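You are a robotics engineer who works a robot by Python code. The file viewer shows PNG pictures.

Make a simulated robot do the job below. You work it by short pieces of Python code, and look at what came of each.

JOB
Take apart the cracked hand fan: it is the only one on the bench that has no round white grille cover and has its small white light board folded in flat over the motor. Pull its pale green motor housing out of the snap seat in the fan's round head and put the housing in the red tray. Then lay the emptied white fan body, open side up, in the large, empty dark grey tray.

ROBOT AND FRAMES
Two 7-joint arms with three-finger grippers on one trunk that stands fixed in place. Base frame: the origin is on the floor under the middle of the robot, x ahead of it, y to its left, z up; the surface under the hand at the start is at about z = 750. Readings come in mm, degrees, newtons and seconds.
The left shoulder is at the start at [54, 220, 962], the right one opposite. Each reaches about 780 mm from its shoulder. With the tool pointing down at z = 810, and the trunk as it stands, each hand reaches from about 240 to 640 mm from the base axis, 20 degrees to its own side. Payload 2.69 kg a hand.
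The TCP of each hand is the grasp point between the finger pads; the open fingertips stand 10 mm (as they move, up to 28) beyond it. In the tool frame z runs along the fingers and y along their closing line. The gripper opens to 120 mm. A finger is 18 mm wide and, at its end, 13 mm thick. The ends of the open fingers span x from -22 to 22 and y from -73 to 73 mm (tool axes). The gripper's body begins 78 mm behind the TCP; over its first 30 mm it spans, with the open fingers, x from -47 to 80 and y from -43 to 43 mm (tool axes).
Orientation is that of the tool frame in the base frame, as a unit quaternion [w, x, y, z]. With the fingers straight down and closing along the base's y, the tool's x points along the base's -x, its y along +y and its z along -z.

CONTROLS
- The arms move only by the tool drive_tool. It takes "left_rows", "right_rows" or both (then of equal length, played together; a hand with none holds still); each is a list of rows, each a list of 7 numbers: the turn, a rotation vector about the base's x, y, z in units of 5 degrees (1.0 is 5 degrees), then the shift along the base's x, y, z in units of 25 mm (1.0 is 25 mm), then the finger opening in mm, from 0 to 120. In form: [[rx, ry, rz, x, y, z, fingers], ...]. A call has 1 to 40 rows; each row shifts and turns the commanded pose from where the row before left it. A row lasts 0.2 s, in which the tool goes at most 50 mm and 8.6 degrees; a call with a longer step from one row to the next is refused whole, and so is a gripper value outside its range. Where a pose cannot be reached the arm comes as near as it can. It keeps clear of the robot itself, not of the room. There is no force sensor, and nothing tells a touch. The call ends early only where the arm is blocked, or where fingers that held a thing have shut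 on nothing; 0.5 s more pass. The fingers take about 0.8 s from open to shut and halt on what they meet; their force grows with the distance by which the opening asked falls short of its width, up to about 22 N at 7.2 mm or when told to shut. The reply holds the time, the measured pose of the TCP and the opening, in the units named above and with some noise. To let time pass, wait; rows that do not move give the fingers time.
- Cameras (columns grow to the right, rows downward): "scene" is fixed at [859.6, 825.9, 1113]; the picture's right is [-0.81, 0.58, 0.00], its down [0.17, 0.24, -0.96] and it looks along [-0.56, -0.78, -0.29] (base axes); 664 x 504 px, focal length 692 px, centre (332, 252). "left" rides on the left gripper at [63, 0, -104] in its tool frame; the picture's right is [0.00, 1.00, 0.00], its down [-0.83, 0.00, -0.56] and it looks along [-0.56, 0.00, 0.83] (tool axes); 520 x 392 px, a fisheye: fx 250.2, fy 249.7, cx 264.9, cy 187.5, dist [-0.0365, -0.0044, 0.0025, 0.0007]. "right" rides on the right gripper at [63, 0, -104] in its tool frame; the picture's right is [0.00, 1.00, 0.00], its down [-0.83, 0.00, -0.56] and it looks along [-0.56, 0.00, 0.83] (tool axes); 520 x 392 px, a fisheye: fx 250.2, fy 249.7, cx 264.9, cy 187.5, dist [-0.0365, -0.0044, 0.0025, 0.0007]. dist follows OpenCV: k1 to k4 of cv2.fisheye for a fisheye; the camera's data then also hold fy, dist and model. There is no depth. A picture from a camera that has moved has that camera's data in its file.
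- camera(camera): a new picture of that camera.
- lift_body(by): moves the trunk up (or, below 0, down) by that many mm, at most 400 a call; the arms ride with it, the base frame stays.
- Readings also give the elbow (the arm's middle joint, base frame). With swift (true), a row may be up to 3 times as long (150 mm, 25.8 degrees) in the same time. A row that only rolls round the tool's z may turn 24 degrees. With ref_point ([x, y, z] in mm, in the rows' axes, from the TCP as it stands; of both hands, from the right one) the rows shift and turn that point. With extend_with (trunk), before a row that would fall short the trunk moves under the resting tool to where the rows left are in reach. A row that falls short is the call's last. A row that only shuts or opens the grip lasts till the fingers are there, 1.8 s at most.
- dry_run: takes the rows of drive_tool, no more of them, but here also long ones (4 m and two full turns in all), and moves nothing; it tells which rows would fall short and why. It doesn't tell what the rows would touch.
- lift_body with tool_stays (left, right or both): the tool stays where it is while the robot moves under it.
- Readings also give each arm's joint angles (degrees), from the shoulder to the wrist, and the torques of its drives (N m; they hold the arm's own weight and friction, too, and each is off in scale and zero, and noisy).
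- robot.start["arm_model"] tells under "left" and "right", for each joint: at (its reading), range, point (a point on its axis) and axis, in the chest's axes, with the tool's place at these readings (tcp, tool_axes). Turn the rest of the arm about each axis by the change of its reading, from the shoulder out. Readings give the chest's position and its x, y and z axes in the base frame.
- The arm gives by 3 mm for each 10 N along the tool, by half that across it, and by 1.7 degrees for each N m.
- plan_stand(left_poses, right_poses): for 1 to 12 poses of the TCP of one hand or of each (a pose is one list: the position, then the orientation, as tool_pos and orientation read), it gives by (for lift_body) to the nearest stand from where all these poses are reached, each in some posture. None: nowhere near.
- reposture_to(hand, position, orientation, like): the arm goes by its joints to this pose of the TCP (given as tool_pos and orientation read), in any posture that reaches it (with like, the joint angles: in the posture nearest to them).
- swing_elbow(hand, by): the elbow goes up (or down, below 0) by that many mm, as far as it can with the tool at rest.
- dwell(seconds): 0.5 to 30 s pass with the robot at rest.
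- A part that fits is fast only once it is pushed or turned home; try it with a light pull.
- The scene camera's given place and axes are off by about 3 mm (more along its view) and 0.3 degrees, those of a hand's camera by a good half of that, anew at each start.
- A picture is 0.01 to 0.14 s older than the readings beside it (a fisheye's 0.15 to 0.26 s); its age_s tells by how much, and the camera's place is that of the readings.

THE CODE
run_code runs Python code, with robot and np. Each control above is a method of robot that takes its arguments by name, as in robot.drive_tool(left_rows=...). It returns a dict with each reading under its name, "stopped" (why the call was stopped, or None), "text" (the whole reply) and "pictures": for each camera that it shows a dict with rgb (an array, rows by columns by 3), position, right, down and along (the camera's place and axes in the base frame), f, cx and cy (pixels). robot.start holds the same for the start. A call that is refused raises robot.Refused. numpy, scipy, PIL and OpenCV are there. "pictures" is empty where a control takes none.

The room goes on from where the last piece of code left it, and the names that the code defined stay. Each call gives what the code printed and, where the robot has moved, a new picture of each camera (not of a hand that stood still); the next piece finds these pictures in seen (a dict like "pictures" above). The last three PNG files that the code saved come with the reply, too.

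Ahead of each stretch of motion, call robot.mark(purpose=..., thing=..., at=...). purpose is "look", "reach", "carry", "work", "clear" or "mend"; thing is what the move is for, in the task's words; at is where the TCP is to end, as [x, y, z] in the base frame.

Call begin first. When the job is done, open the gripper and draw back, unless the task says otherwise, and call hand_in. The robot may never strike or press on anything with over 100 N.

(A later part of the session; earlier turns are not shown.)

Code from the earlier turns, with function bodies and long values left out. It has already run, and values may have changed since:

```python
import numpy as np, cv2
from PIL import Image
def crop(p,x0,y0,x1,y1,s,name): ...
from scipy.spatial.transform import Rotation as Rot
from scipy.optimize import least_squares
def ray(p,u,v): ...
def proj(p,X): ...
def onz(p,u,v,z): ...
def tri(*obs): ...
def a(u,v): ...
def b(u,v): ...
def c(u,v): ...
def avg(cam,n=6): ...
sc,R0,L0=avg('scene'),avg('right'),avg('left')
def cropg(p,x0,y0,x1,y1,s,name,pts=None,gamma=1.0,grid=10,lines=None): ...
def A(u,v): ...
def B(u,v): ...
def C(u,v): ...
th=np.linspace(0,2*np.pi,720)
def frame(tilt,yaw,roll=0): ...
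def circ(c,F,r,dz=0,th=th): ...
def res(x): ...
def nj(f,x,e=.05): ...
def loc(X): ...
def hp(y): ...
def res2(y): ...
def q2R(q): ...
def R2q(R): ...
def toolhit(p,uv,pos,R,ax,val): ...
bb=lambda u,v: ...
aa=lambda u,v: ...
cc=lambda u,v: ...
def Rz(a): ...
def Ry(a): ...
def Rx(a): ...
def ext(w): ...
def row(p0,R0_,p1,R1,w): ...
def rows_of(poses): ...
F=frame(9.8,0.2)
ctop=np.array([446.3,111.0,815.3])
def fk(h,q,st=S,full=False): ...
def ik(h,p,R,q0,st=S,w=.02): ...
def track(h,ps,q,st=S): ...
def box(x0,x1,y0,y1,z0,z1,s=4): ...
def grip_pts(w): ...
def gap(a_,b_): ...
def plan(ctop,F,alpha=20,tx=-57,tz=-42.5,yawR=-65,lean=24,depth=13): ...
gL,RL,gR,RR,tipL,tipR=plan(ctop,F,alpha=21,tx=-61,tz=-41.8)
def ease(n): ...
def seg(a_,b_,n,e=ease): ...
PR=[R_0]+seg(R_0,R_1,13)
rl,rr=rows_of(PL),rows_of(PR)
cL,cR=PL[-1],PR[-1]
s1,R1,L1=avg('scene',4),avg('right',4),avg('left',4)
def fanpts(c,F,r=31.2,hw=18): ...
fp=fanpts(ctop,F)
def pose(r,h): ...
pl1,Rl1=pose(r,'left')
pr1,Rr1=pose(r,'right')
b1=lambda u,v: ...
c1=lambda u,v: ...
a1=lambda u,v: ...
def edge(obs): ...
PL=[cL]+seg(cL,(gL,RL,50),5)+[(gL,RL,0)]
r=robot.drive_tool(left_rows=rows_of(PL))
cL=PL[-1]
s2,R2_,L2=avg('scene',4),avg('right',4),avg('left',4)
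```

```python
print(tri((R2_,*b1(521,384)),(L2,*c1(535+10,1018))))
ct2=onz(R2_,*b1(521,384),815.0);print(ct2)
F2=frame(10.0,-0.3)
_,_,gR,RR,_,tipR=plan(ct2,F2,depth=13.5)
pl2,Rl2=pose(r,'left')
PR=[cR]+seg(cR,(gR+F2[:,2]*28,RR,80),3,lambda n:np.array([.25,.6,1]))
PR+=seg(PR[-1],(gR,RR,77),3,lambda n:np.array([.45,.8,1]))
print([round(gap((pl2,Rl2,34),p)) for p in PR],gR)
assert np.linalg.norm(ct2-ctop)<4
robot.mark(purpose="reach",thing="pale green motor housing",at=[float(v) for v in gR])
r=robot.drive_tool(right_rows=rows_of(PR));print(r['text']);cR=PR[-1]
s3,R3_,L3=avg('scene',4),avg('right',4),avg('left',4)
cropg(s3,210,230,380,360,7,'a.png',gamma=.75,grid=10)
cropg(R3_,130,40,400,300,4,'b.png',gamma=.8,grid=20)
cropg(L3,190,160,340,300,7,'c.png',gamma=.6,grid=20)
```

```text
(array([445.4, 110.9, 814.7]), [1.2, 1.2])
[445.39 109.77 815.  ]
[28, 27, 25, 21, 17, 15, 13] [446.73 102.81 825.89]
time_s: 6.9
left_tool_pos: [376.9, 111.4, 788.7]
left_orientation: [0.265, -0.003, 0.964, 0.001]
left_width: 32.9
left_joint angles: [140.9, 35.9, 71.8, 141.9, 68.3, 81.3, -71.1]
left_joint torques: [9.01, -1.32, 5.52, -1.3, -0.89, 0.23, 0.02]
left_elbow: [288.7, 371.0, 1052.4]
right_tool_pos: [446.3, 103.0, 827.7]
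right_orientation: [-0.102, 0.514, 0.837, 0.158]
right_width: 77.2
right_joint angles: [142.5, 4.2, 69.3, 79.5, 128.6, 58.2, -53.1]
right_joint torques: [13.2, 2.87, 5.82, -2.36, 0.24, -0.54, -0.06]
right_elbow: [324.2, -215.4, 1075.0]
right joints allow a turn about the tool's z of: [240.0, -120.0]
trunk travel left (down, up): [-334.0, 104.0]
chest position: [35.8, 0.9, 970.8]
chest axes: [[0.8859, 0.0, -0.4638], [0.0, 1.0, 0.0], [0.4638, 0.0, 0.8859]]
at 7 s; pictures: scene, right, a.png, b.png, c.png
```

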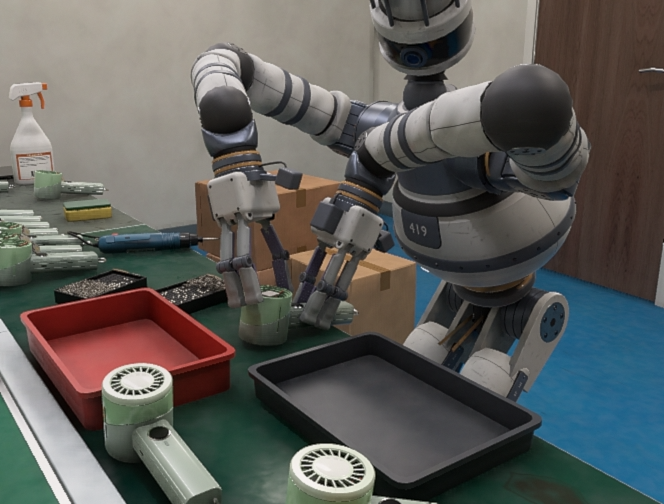

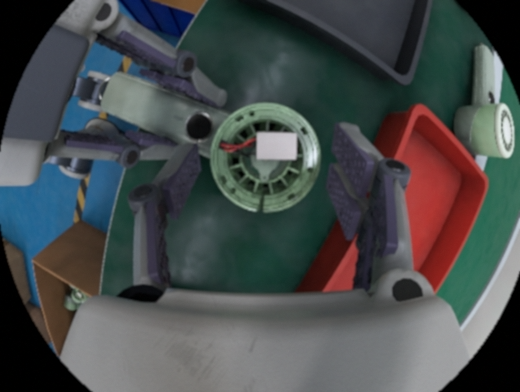

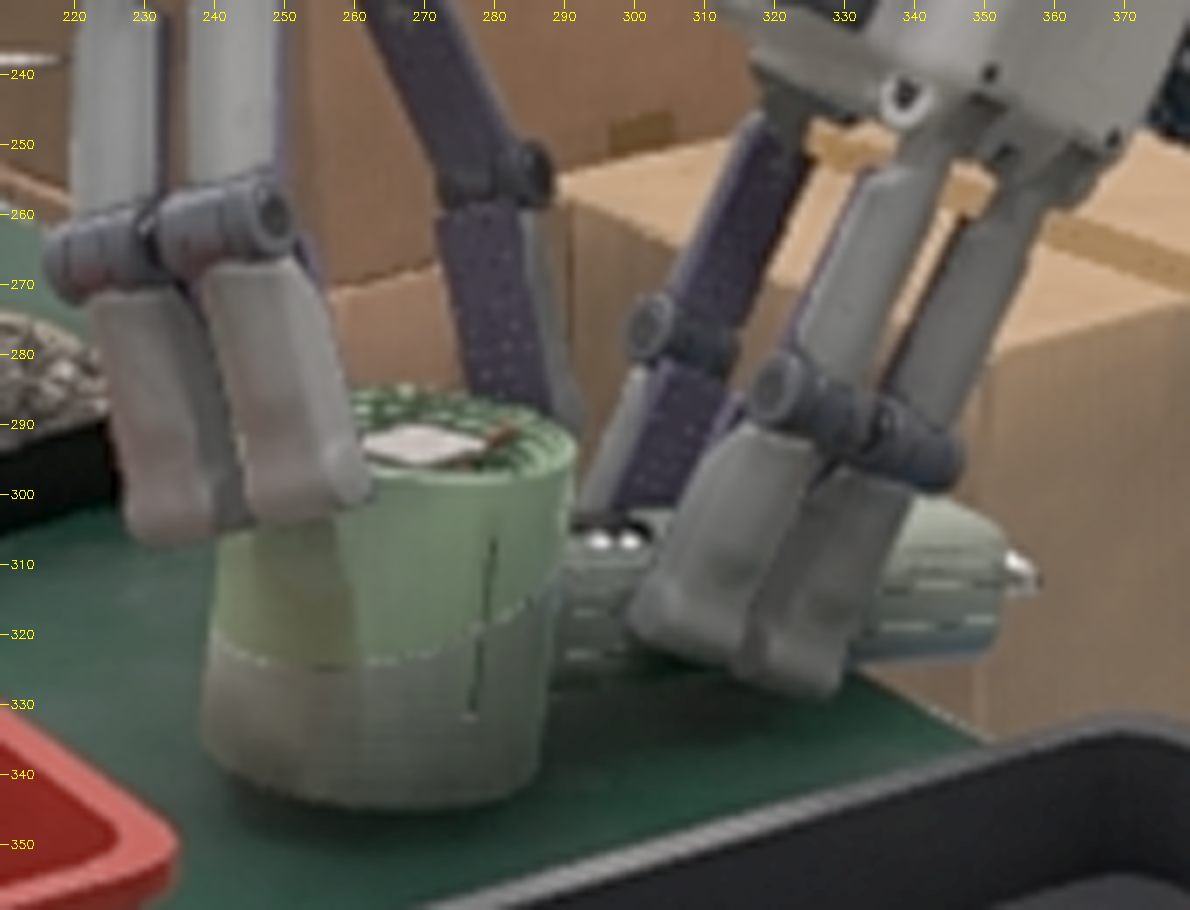

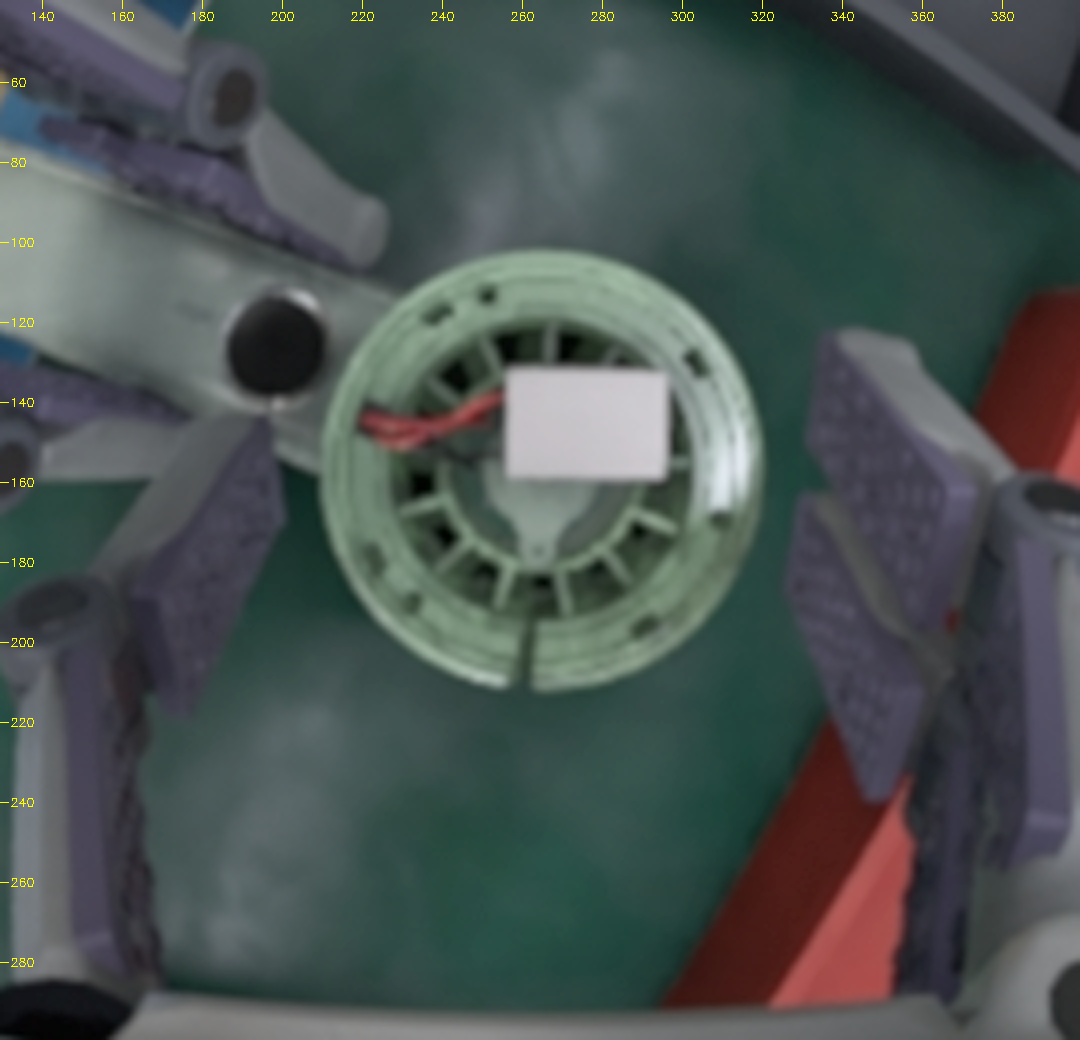

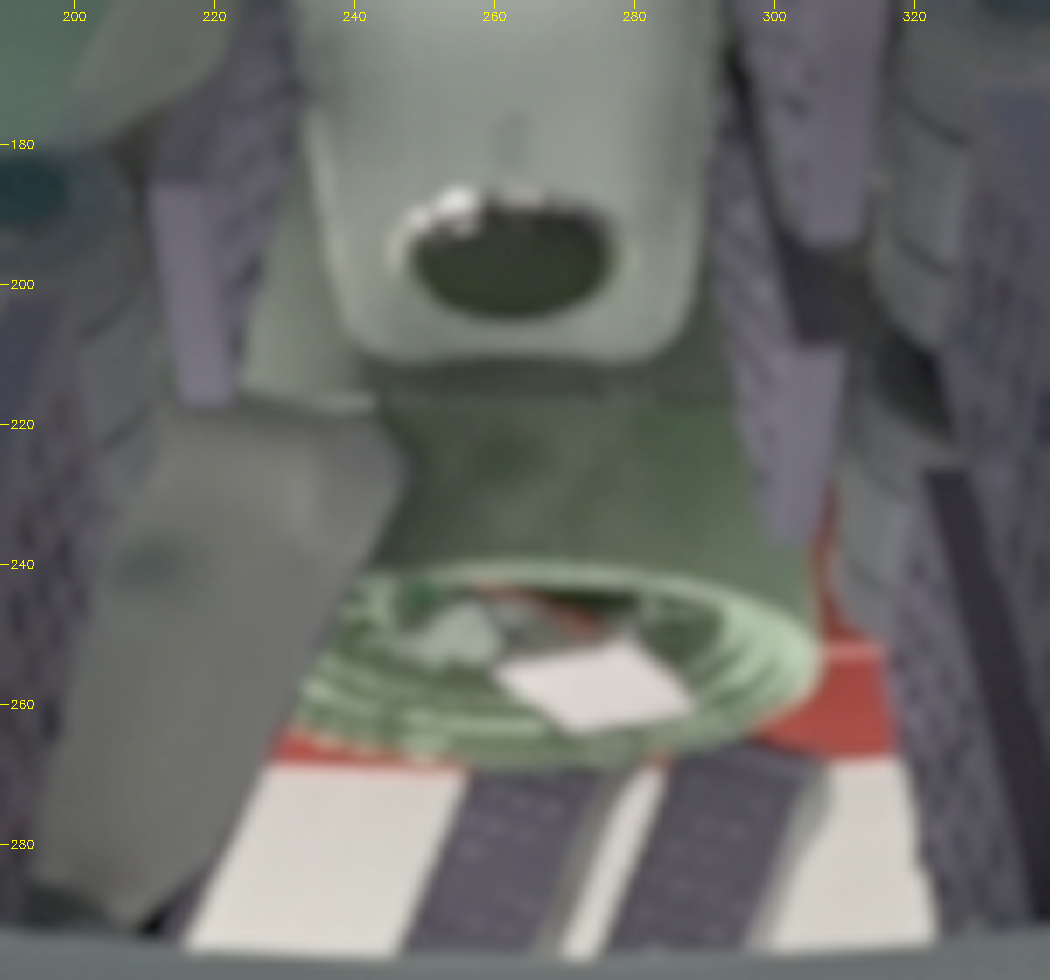

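```python
def cylhit(p,uv,c,F,rad=31):
    o_,d=ray(p,*uv); ol=F.T@(o_-c); dl=F.T@d
    a_=dl[:2]@dl[:2];b_=2*ol[:2]@dl[:2];c_=ol[:2]@ol[:2]-rad**2
    t=(-b_-np.sqrt(max(0,b_*b_-4*a_*c_)))/2/a_; return (ol+t*dl).round(1)
c3=lambda u,v:(190+u/7-.5,160+v/7-.5)
for n,u in dict(handle=(500,358),seam=(500,400),rim=(500,565),seam205=(340,404),seam220=(260,395)).items(): print(n,cylhit(L3,c3(*u),ct2,F2))
pr3,Rr3=pose(r,'right')
for xx in(-10,-1,8): print(F2.T@(pr3+Rr3@[xx,-30,25.3]-ct2))
print(toolhit(R3_,b1(541,470),ct2,F2,2,0))
```

```text
handle [-31.   -0.9 -18.1]
seam [-31.   -0.8 -13.7]
rim [-31.   -0.8   2.4]
seam205 [-26.8 -15.6 -15.5]
seam220 [-19.1 -24.4 -20.7]
[-24.44 -18.48 -14.91]
[-27.95 -11.04 -11.25]
[-31.46  -3.61  -7.59]
[-1.3  1.3  0. ]
at 7 s; pictures: none, as the robot has not moved
```

```python
gR2=gR+RR[:,2]*2.0
robot.mark(purpose="reach",thing="pale green motor housing",at=[float(v) for v in gR2])
PR=[cR,(gR2,RR,68),(gR2,RR,0)]
r=robot.drive_tool(right_rows=rows_of(PR));print(r['text']);cR=PR[-1];rg=r
Lg=robot.camera(camera='left')['pictures']['left']
if r['stopped'] is None and 55<r['right_width']<66:
    robot.mark(purpose="work",thing="pull the motor housing out of the snap seat",at=[float(v) for v in gR2+F2[:,2]*18])
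    PR=[cR]+seg(cR,(gR2+F2[:,2]*18,RR,0),6,lambda n:np.arange(1,n+1)/n)
    r=robot.drive_tool(right_rows=rows_of(PR));print(r['text']);cR=PR[-1];print(cR[0])
s4,R4,L4=avg('scene',3),avg('right',3),avg('left',3)
cropg(s4,210,230,380,360,7,'a.png',gamma=.75,grid=10)
cropg(Lg,190,160,340,300,7,'b.png',gamma=.6,grid=20)
cropg(L4,190,160,340,300,7,'c.png',gamma=.6,grid=20)
```

```text
time_s: 8.1
left_tool_pos: [376.9, 111.4, 788.7]
left_orientation: [0.266, -0.002, 0.964, 0.0]
left_width: 32.9
left_joint angles: [140.9, 35.8, 71.8, 141.9, 68.2, 81.3, -71.0]
left_joint torques: [8.8, -0.73, 5.28, -0.99, -0.78, 0.14, -0.01]
left_elbow: [288.7, 371.0, 1052.4]
right_tool_pos: [446.0, 103.2, 825.1]
right_orientation: [-0.103, 0.516, 0.835, 0.159]
right_width: 61.4
right_joint angles: [142.3, 4.0, 69.1, 79.6, 128.3, 57.7, -52.7]
right_joint torques: [13.47, 2.31, 6.07, -2.2, 0.33, -0.54, -0.05]
right_elbow: [324.3, -214.4, 1075.2]
right joints allow a turn about the tool's z of: [240.0, -130.0]
trunk travel left (down, up): [-334.0, 104.0]
chest position: [35.8, 0.9, 970.8]
chest axes: [[0.886, 0.0, -0.4638], [0.0, 1.0, 0.0], [0.4638, 0.0, 0.886]]
time_s: 9.8
left_tool_pos: [378.5, 110.7, 793.5]
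left_orientation: [0.277, -0.004, 0.961, -0.002]
left_width: 32.9
left_joint angles: [141.4, 36.1, 72.2, 142.5, 67.6, 81.8, -70.4]
left_joint torques: [3.46, -3.04, 0.81, 1.18, 2.01, -0.82, -0.09]
left_elbow: [288.8, 367.9, 1057.2]
right_tool_pos: [442.7, 103.1, 841.6]
right_orientation: [-0.099, 0.513, 0.838, 0.157]
right_width: 62.0
right_joint angles: [144.0, 4.1, 70.4, 79.5, 129.0, 59.8, -52.4]
right_joint torques: [18.89, 5.86, 10.57, -7.11, 0.49, -1.82, 0.06]
right_elbow: [322.2, -214.0, 1082.2]
right joints allow a turn about the tool's z of: [240.0, -130.0]
trunk travel left (down, up): [-334.0, 104.0]
chest position: [35.8, 0.9, 970.9]
chest axes: [[0.886, 0.0, -0.4638], [0.0, 1.0, 0.0], [0.4638, 0.0, 0.886]]
[443.59 103.56 841.76]
at 10 s; pictures: scene, right, left, a.png, b.png, c.png
```

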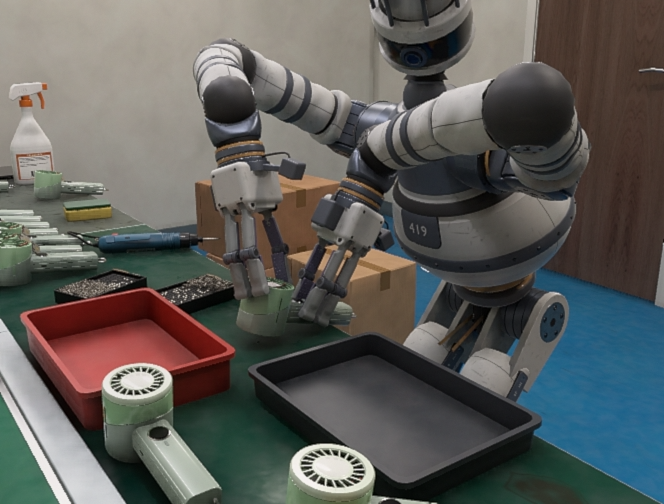

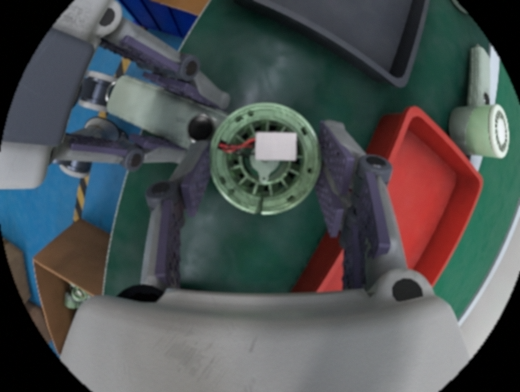

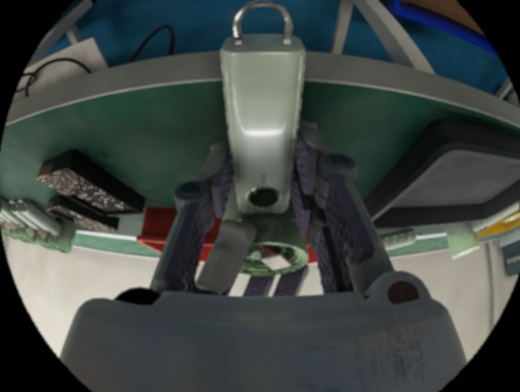

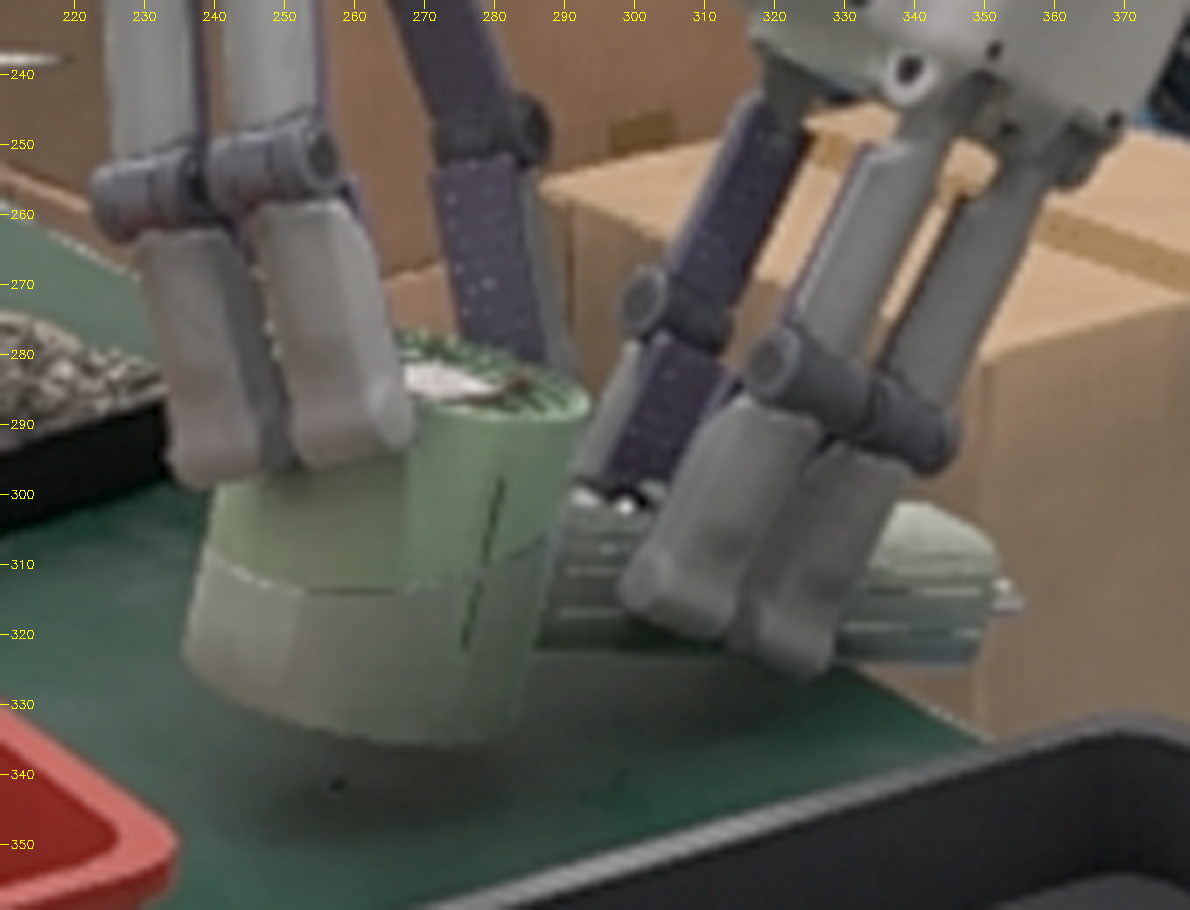

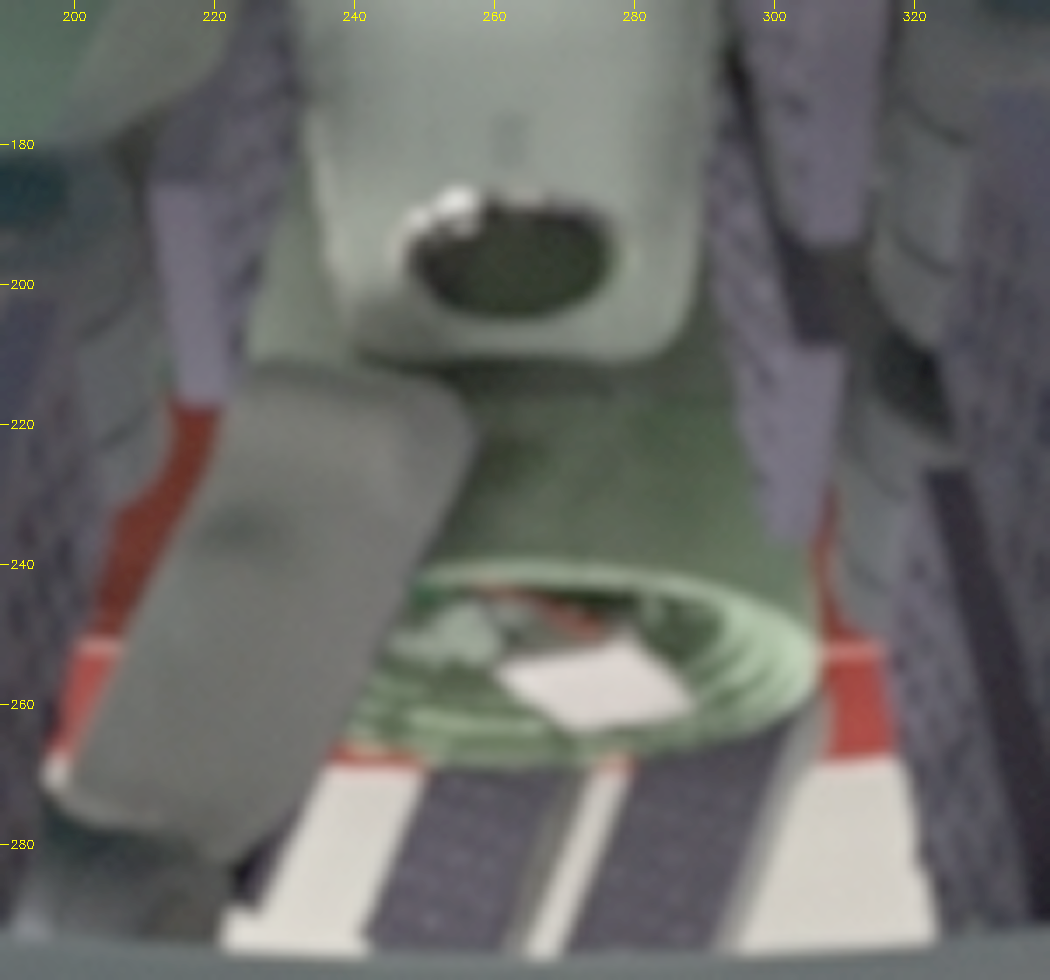

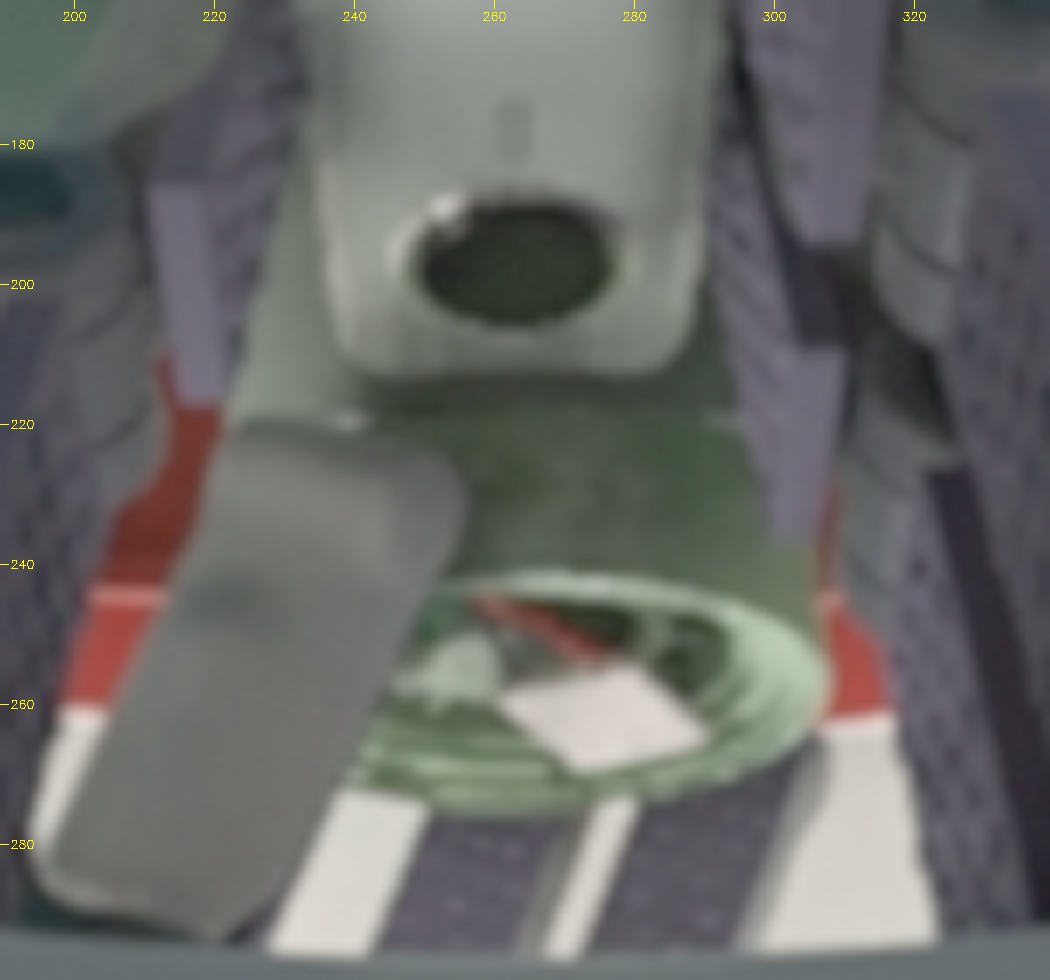

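```python
def jac(h,q,st):
    q=np.array(q,float);p0,R0_=fk(h,q,st);J=[]
    for i in range(7):
        d=np.zeros(7);d[i]=.01;p1,R1_=fk(h,q+d,st)
        J.append(np.r_[(p1-p0)/1000,Rot.from_matrix(R1_@R0_.T).as_rotvec()]/np.radians(.01))
    return np.array(J)
def wrench(h,r0,r1):
    J=jac(h,r1[h+'_joint angles'],r1);dt=np.array(r1[h+'_joint torques'])-np.array(r0[h+'_joint torques'])
    W=1/np.array([.5,.5,.3,.3,.1,.1,.05]);x_=np.linalg.lstsq(J*W[:,None],dt*W,rcond=None)[0];return x_,(J@x_-dt)
for h in('left','right'):print(h,wrench(h,rg,r))
r18=r
q=robot.camera(camera='left');print(q['text'])
cropg(R4,170,80,370,260,5,'a.png',gamma=.75,grid=20)
im=np.hstack([cv2.resize(p['rgb'][0:290,195:335],None,fx=4,fy=4,interpolation=cv2.INTER_CUBIC) for p in(L3,L4)]);Image.fromarray((255*(im/255)**.7).astype(np.uint8)).save('b.png')
```

```text
left (array([ -3.32,  -5.65, -14.49,   1.12,   0.66,   0.61]), array([-0.57,  0.15,  0.2 , -0.  , -0.  ,  0.02, -0.  ]))
right (array([10.1 ,  3.59, 16.47, -0.82,  1.71,  0.56]), array([ 0.47, -0.17, -0.24,  0.  ,  0.03, -0.02, -0.  ]))
taken
at 10 s; pictures: a.png, b.png
```

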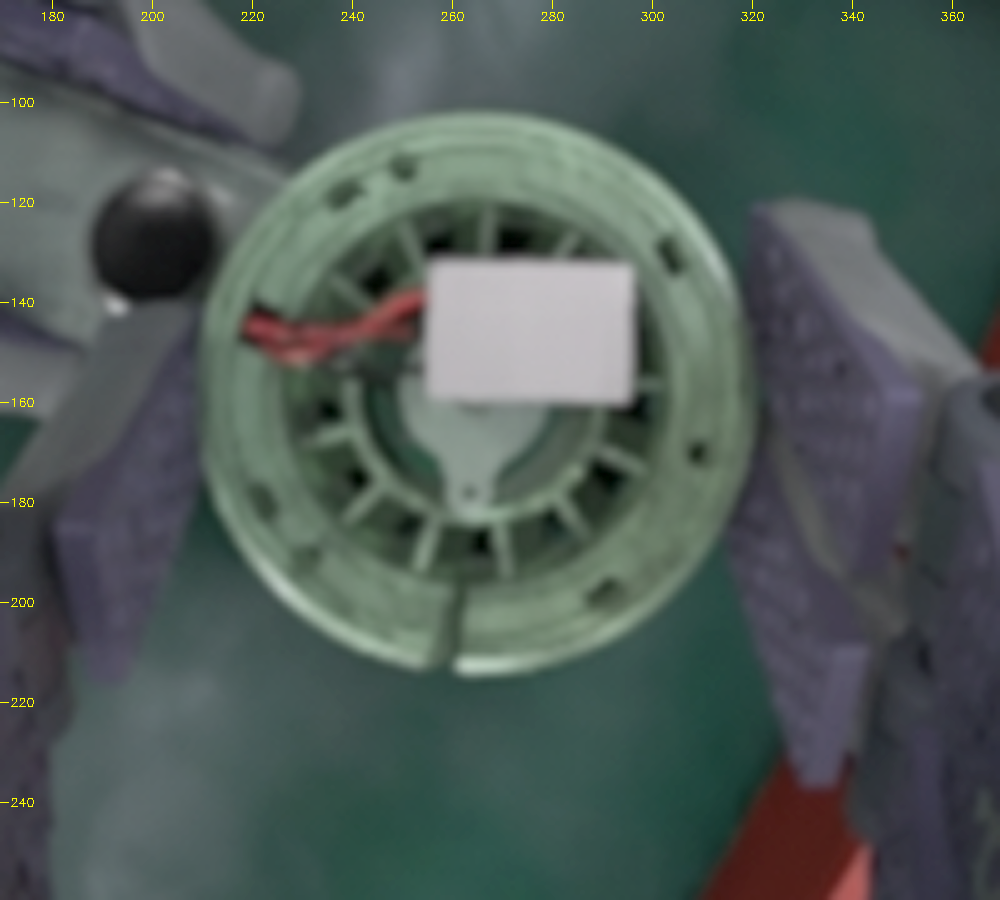

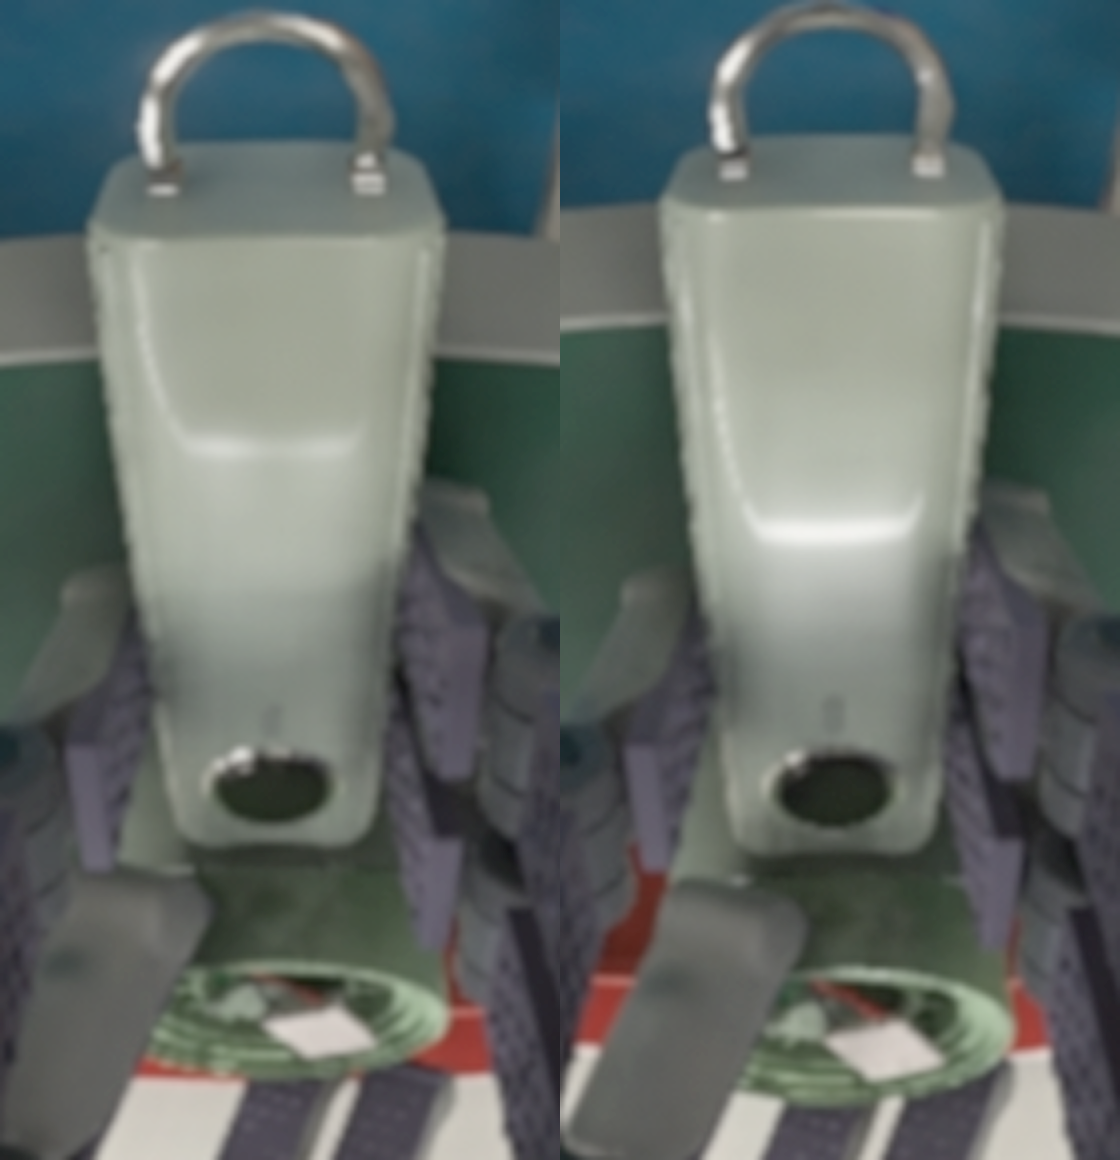

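```python
lin=lambda n:np.arange(1,n+1)/n
tL=(cL[0]+np.array([-1,0,-5.]),RL,0);tR=(cR[0]+np.array([1,0,2.]),RR,0)
robot.mark(purpose="work",thing="pull the motor housing out of the snap seat",at=[float(v) for v in tR[0]])
PL=[cL]+seg(cL,tL,3,lin);PR=[cR]+seg(cR,tR,3,lin)
r=robot.drive_tool(left_rows=rows_of(PL),right_rows=rows_of(PR));print(r['text']);cL,cR=PL[-1],PR[-1];print(cL[0],cR[0])
for h in('left','right'):print(h,wrench(h,rg,r)[0])
s5,R5,L5=avg('scene',3),avg('right',2),avg('left',2)
cropg(s5,210,230,380,360,7,'a.png',gamma=.75,grid=10)
def side(ps,y0,y1,x0,x1,s,name):
    im=np.hstack([cv2.resize(p['rgb'][y0:y1,x0:x1],None,fx=s,fy=s,interpolation=cv2.INTER_CUBIC) for p in ps]);Image.fromarray((255*(im/255)**.7).astype(np.uint8)).save(name)
side((L4,L5),0,290,195,335,4,'b.png');side((R4,R5),80,240,180,350,4,'c.png')
```

```text
time_s: 10.8
left_tool_pos: [378.3, 109.4, 784.8]
left_orientation: [0.267, -0.002, 0.964, 0.001]
left_width: 32.9
left_joint angles: [140.5, 35.4, 71.4, 141.6, 67.5, 81.4, -70.7]
left_joint torques: [6.01, -1.38, 3.87, -0.44, 0.2, -0.7, -0.02]
left_elbow: [291.0, 367.6, 1052.5]
right_tool_pos: [444.9, 103.9, 850.3]
right_orientation: [-0.102, 0.516, 0.836, 0.158]
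right_width: 62.0
right_joint angles: [144.3, 4.2, 71.2, 78.1, 129.8, 61.2, -52.9]
right_joint torques: [13.18, 2.85, 5.43, -2.22, 0.26, -0.62, -0.05]
right_elbow: [318.6, -212.7, 1083.8]
left joints allow a turn about the tool's z of: [110.0, -260.0]
right joints allow a turn about the tool's z of: [240.0, -130.0]
trunk travel left (down, up): [-334.0, 104.0]
chest position: [35.5, 0.9, 970.9]
chest axes: [[0.8861, 0.0, -0.4634], [0.0, 1.0, 0.0], [0.4634, 0.0, 0.8861]]
[377.97 110.76 782.78] [444.59 103.56 843.76]
left [ 0.43 -2.13 -6.23  0.    0.59 -0.01]
right [-0.18 -1.95 -1.57  0.55 -0.14 -0.06]
at 11 s; pictures: scene, right, left, a.png, b.png, c.png
```

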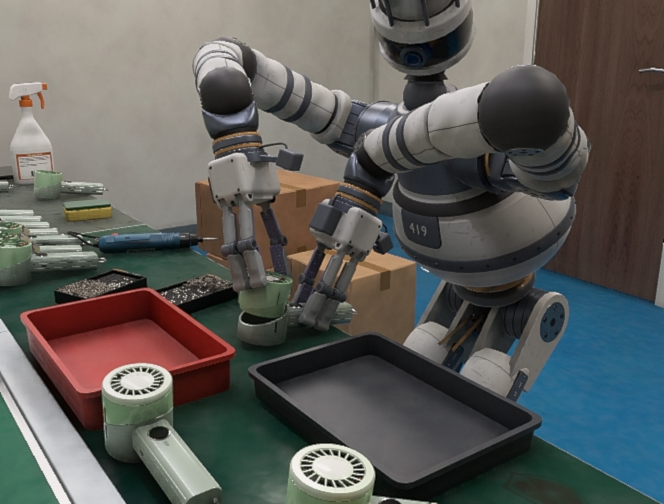

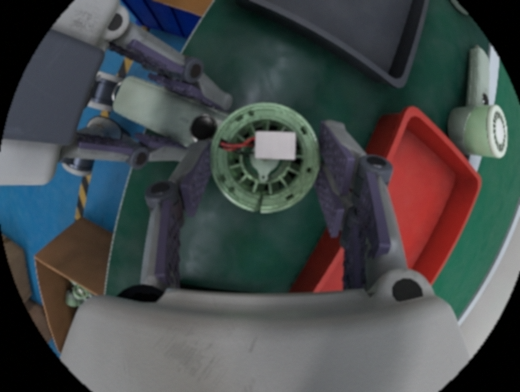

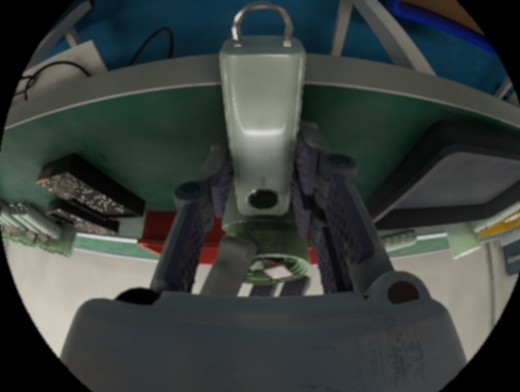

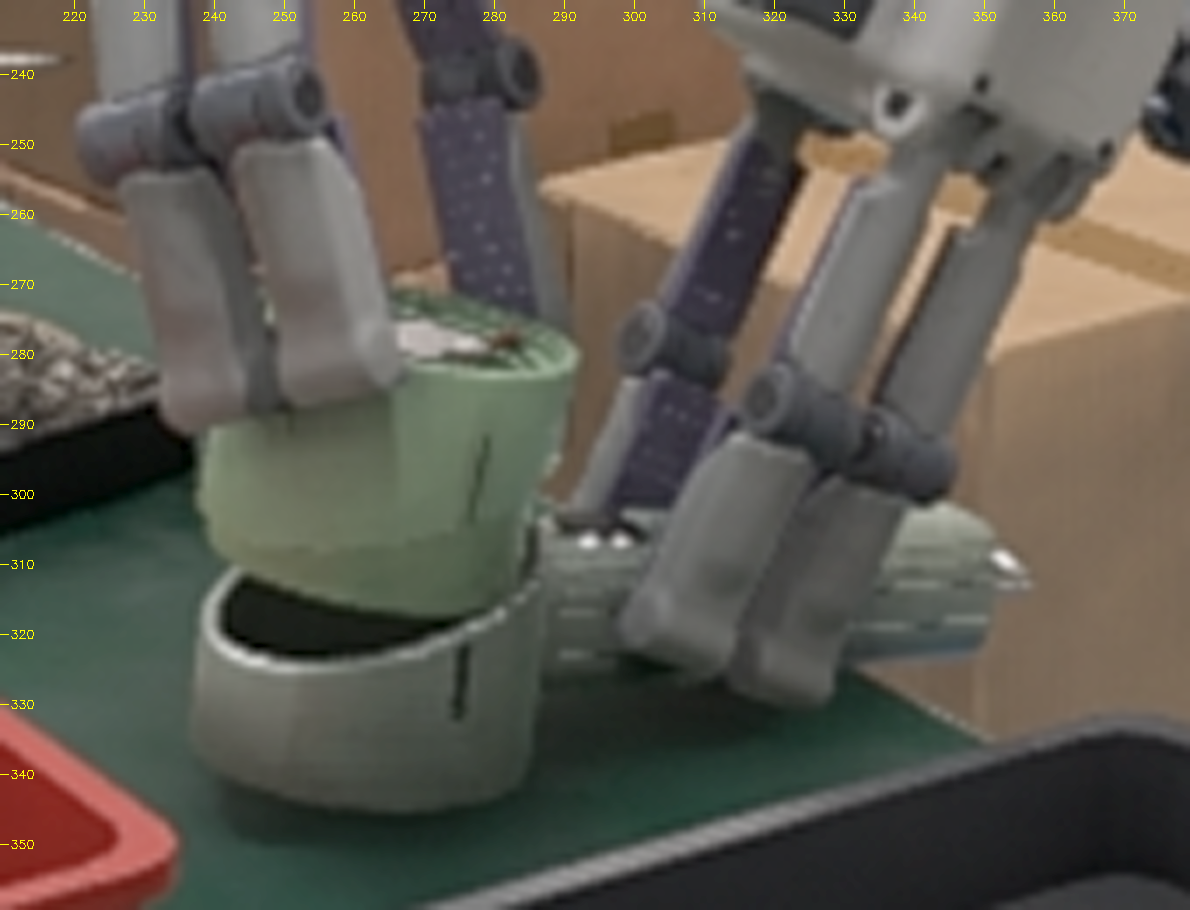

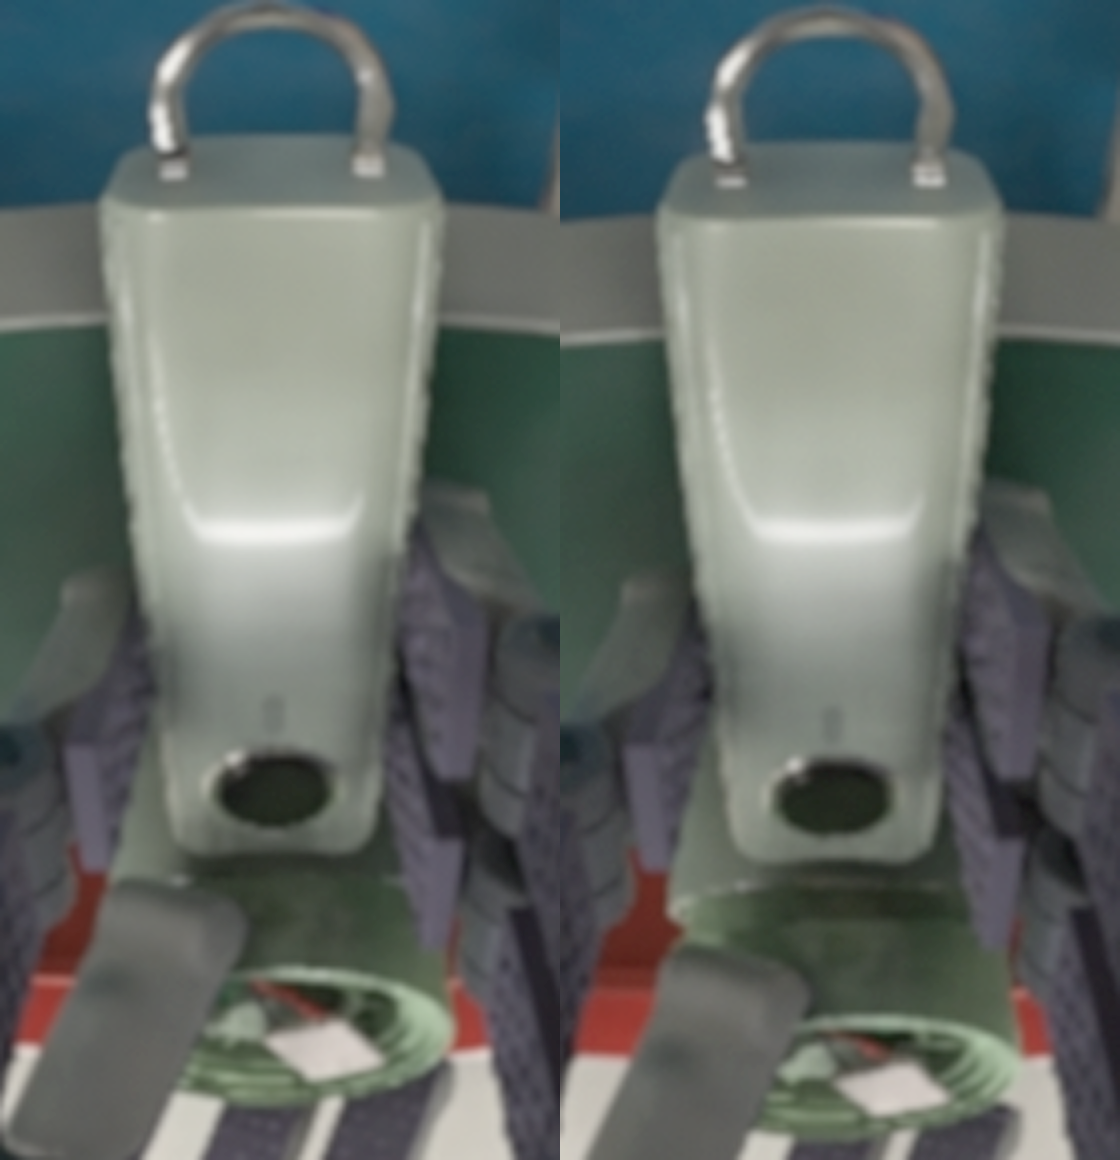

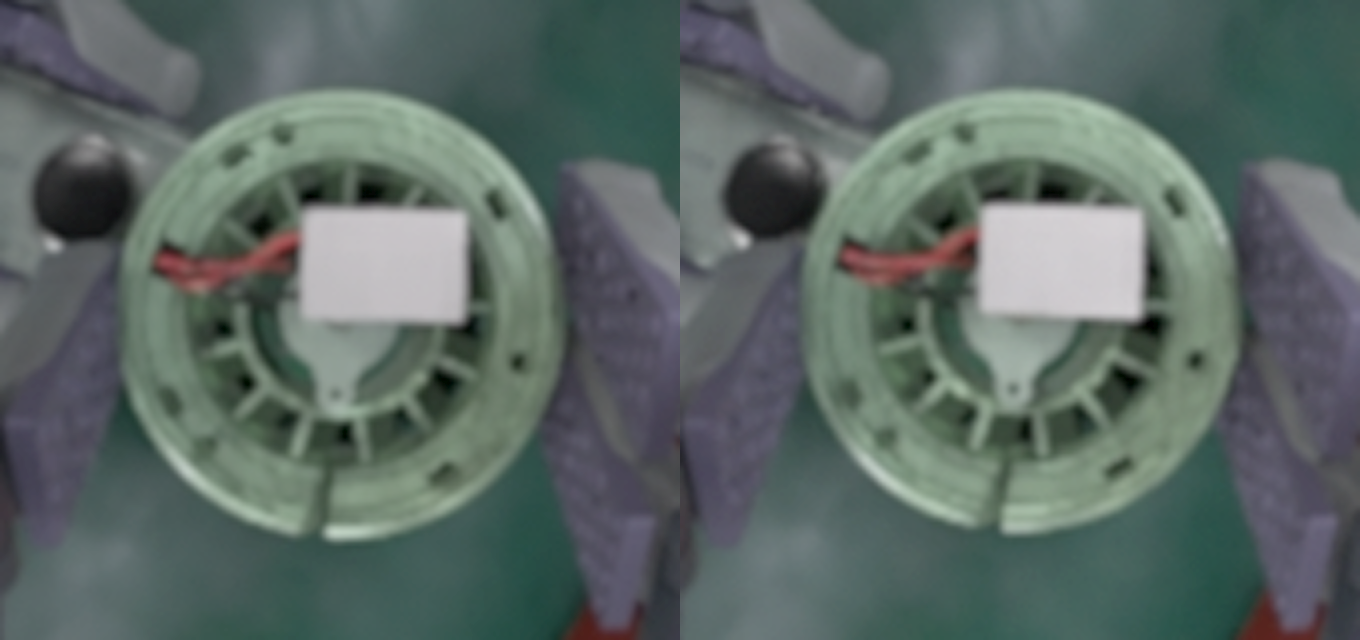

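```python
a5=lambda u,v:(210+u/7-.5,230+v/7-.5); l5=lambda u,v:(195+(u-560)/4-.5,v/4-.5); r5=lambda u,v:(180+(u-680)/4-.5,80+v/4-.5)
def fitcyl(obs,x0,offs,prior=None):
    # obs: list of (cam,key,which,pts)
    def f(x_):
        Fh=frame(x_[3],0,x_[4]);out=[]
        for p,k,wh,pts in obs:
            q=proj(p,circ(x_[:3],Fh,31.2 if wh=='top' else x_[6],0 if wh=='top' else -x_[5]))+offs[k]
            out+=[cv2.pointPolygonTest(q.astype(np.float32),pt,True)/.5 for pt in pts]
        return np.r_[out,(x_[6]-28)/1.]
    o=least_squares(f,np.array(x0,float),jac=lambda x_:nj(f,x_));return o
offs={'s':np.array([-2.9,1.2]),'l':np.array([-1.5,2.5]),'r':np.array([0,-1.])}
obs=[(s5,'s','top',[a5(420,288),a5(500,303),a5(560,330),a5(579,357),a5(550,378),a5(480,380),a5(420,374)]),
     (s5,'s','bot',[a5(215,545),a5(250,573),a5(330,600),a5(400,614),a5(470,614)]),
     (L5,'l','top',[l5(830,1014),l5(900,1016),l5(980,1036),l5(1021,1075),l5(990,1110),l5(900,1137),l5(820,1139)]),
     (R5,'r','top',[r5(1025,89),r5(1180,152),r5(1246,305),r5(1185,465),r5(1025,534),r5(865,467),r5(802,312),r5(868,152)])]
o=fitcyl(obs,[443,110,835,15,0,45,28],offs);print(o.x,np.abs(o.fun).mean())
hx=o.x;Fh=frame(hx[3],0,hx[4]);pr5,Rr5=pose(r,'right');pl5,Rl5=pose(r,'left')
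h_c=Rr5.T@(hx[:3]-pr5);h_F=Rr5.T@Fh;print(h_c,h_F[:,2],'nominal',Rr3.T@F2[:,2])
# red tray floor / rim
red=lambda u,v:(u/4-.5,270+v/4-.5)
for u in [(590,72),(84,180),(320,492),(938,322)]: print('rim',onz(sc,*(np.array(red(*u))-offs['s']),796))
for u in [(233,179),(238,252)]: print('rimR',onz(R0,*u,796))
print('rim',tri((R3_,412,105),(L0,90+490/4,70+522/4)),tri((R3_,488,181),(L0,90+528/4,70+778/4)))
print('floor corner',onz(sc,*(np.array(red(592,196))-offs['s']),752.5),'outer foot',onz(sc,*(np.array(red(345,638))-offs['s']),750),onz(sc,*(np.array(red(915,482))-offs['s']),750))
```

```text
[443.84 109.32 827.01  14.63  -6.02  37.36  28.21] 5.435450161803175
[-2.79 -2.38 23.65] [ 0.52 -0.03 -0.85] nominal [ 0.41  0.   -0.91]
rim [545.47 -42.71 796.  ]
rim [708.77 -38.07 796.  ]
rim [709.28 205.58 796.  ]
rim [544.28 205.61 796.  ]
rimR [540.8  -48.52 796.  ]
rimR [704.81 -51.7  796.  ]
rim (array([548.7, 206.2, 783. ]), [3.6, 3.6]) (array([708.8, 206.3, 793.2]), [3.6, 3.6])
floor corner [549.35 -39.74 752.5 ] outer foot [704.82 195.03 750.  ] [552.81 204.49 750.  ]
at 11 s; pictures: none, as the robot has not moved
```

```python
print(o.fun.round(1))
def camR(p): return np.array([p['right'],p['down'],p['along']]).T
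mount={'right':(Rr3.T@(R3_['position']-pr3),Rr3.T@camR(R3_)),'left':(Rl2.T@(L3['position']-pl2),Rl2.T@camR(L3))}
def toolfrom(h,p):
    R=Rot.from_matrix(camR(p)@mount[h][1].T).as_matrix();return p['position']-R@mount[h][0],R
s6,R6,L6=avg('scene',3),avg('right',3),avg('left',3)
print(toolfrom('right',R5)[0],toolfrom('right',R6)[0],toolfrom('left',L5)[0],toolfrom('left',L6)[0])
hpts=np.vstack([circ(hx[:3],Fh,31.2,0,th[::10]),circ(hx[:3],Fh,hx[6],-hx[5],th[::10])])
cropg(s6,210,230,380,360,7,'a.png',gamma=.75,grid=10,pts=hpts)
cropg(L6,190,160,340,300,7,'b.png',gamma=.6,grid=20,pts=hpts)
cropg(R6,170,80,370,260,5,'c.png',gamma=.75,grid=20,pts=hpts)
```

```text
[ -8.5 -11.3 -11.7  -8.6   1.3  11.3  12.5  -0.6  -1.1   0.3   0.5   0.8
  -9.4  -6.6  -1.6  -0.8   0.7   5.1  10.2  -5.3  -7.8  -8.9  -9.6  -7.9
  -4.5  -2.   -3.3   0.2]
[444.46 101.92 851.97] [444.46 101.92 851.97] [379.47 108.86 786.11] [379.47 108.86 786.11]
at 11 s; pictures: a.png, b.png, c.png
```

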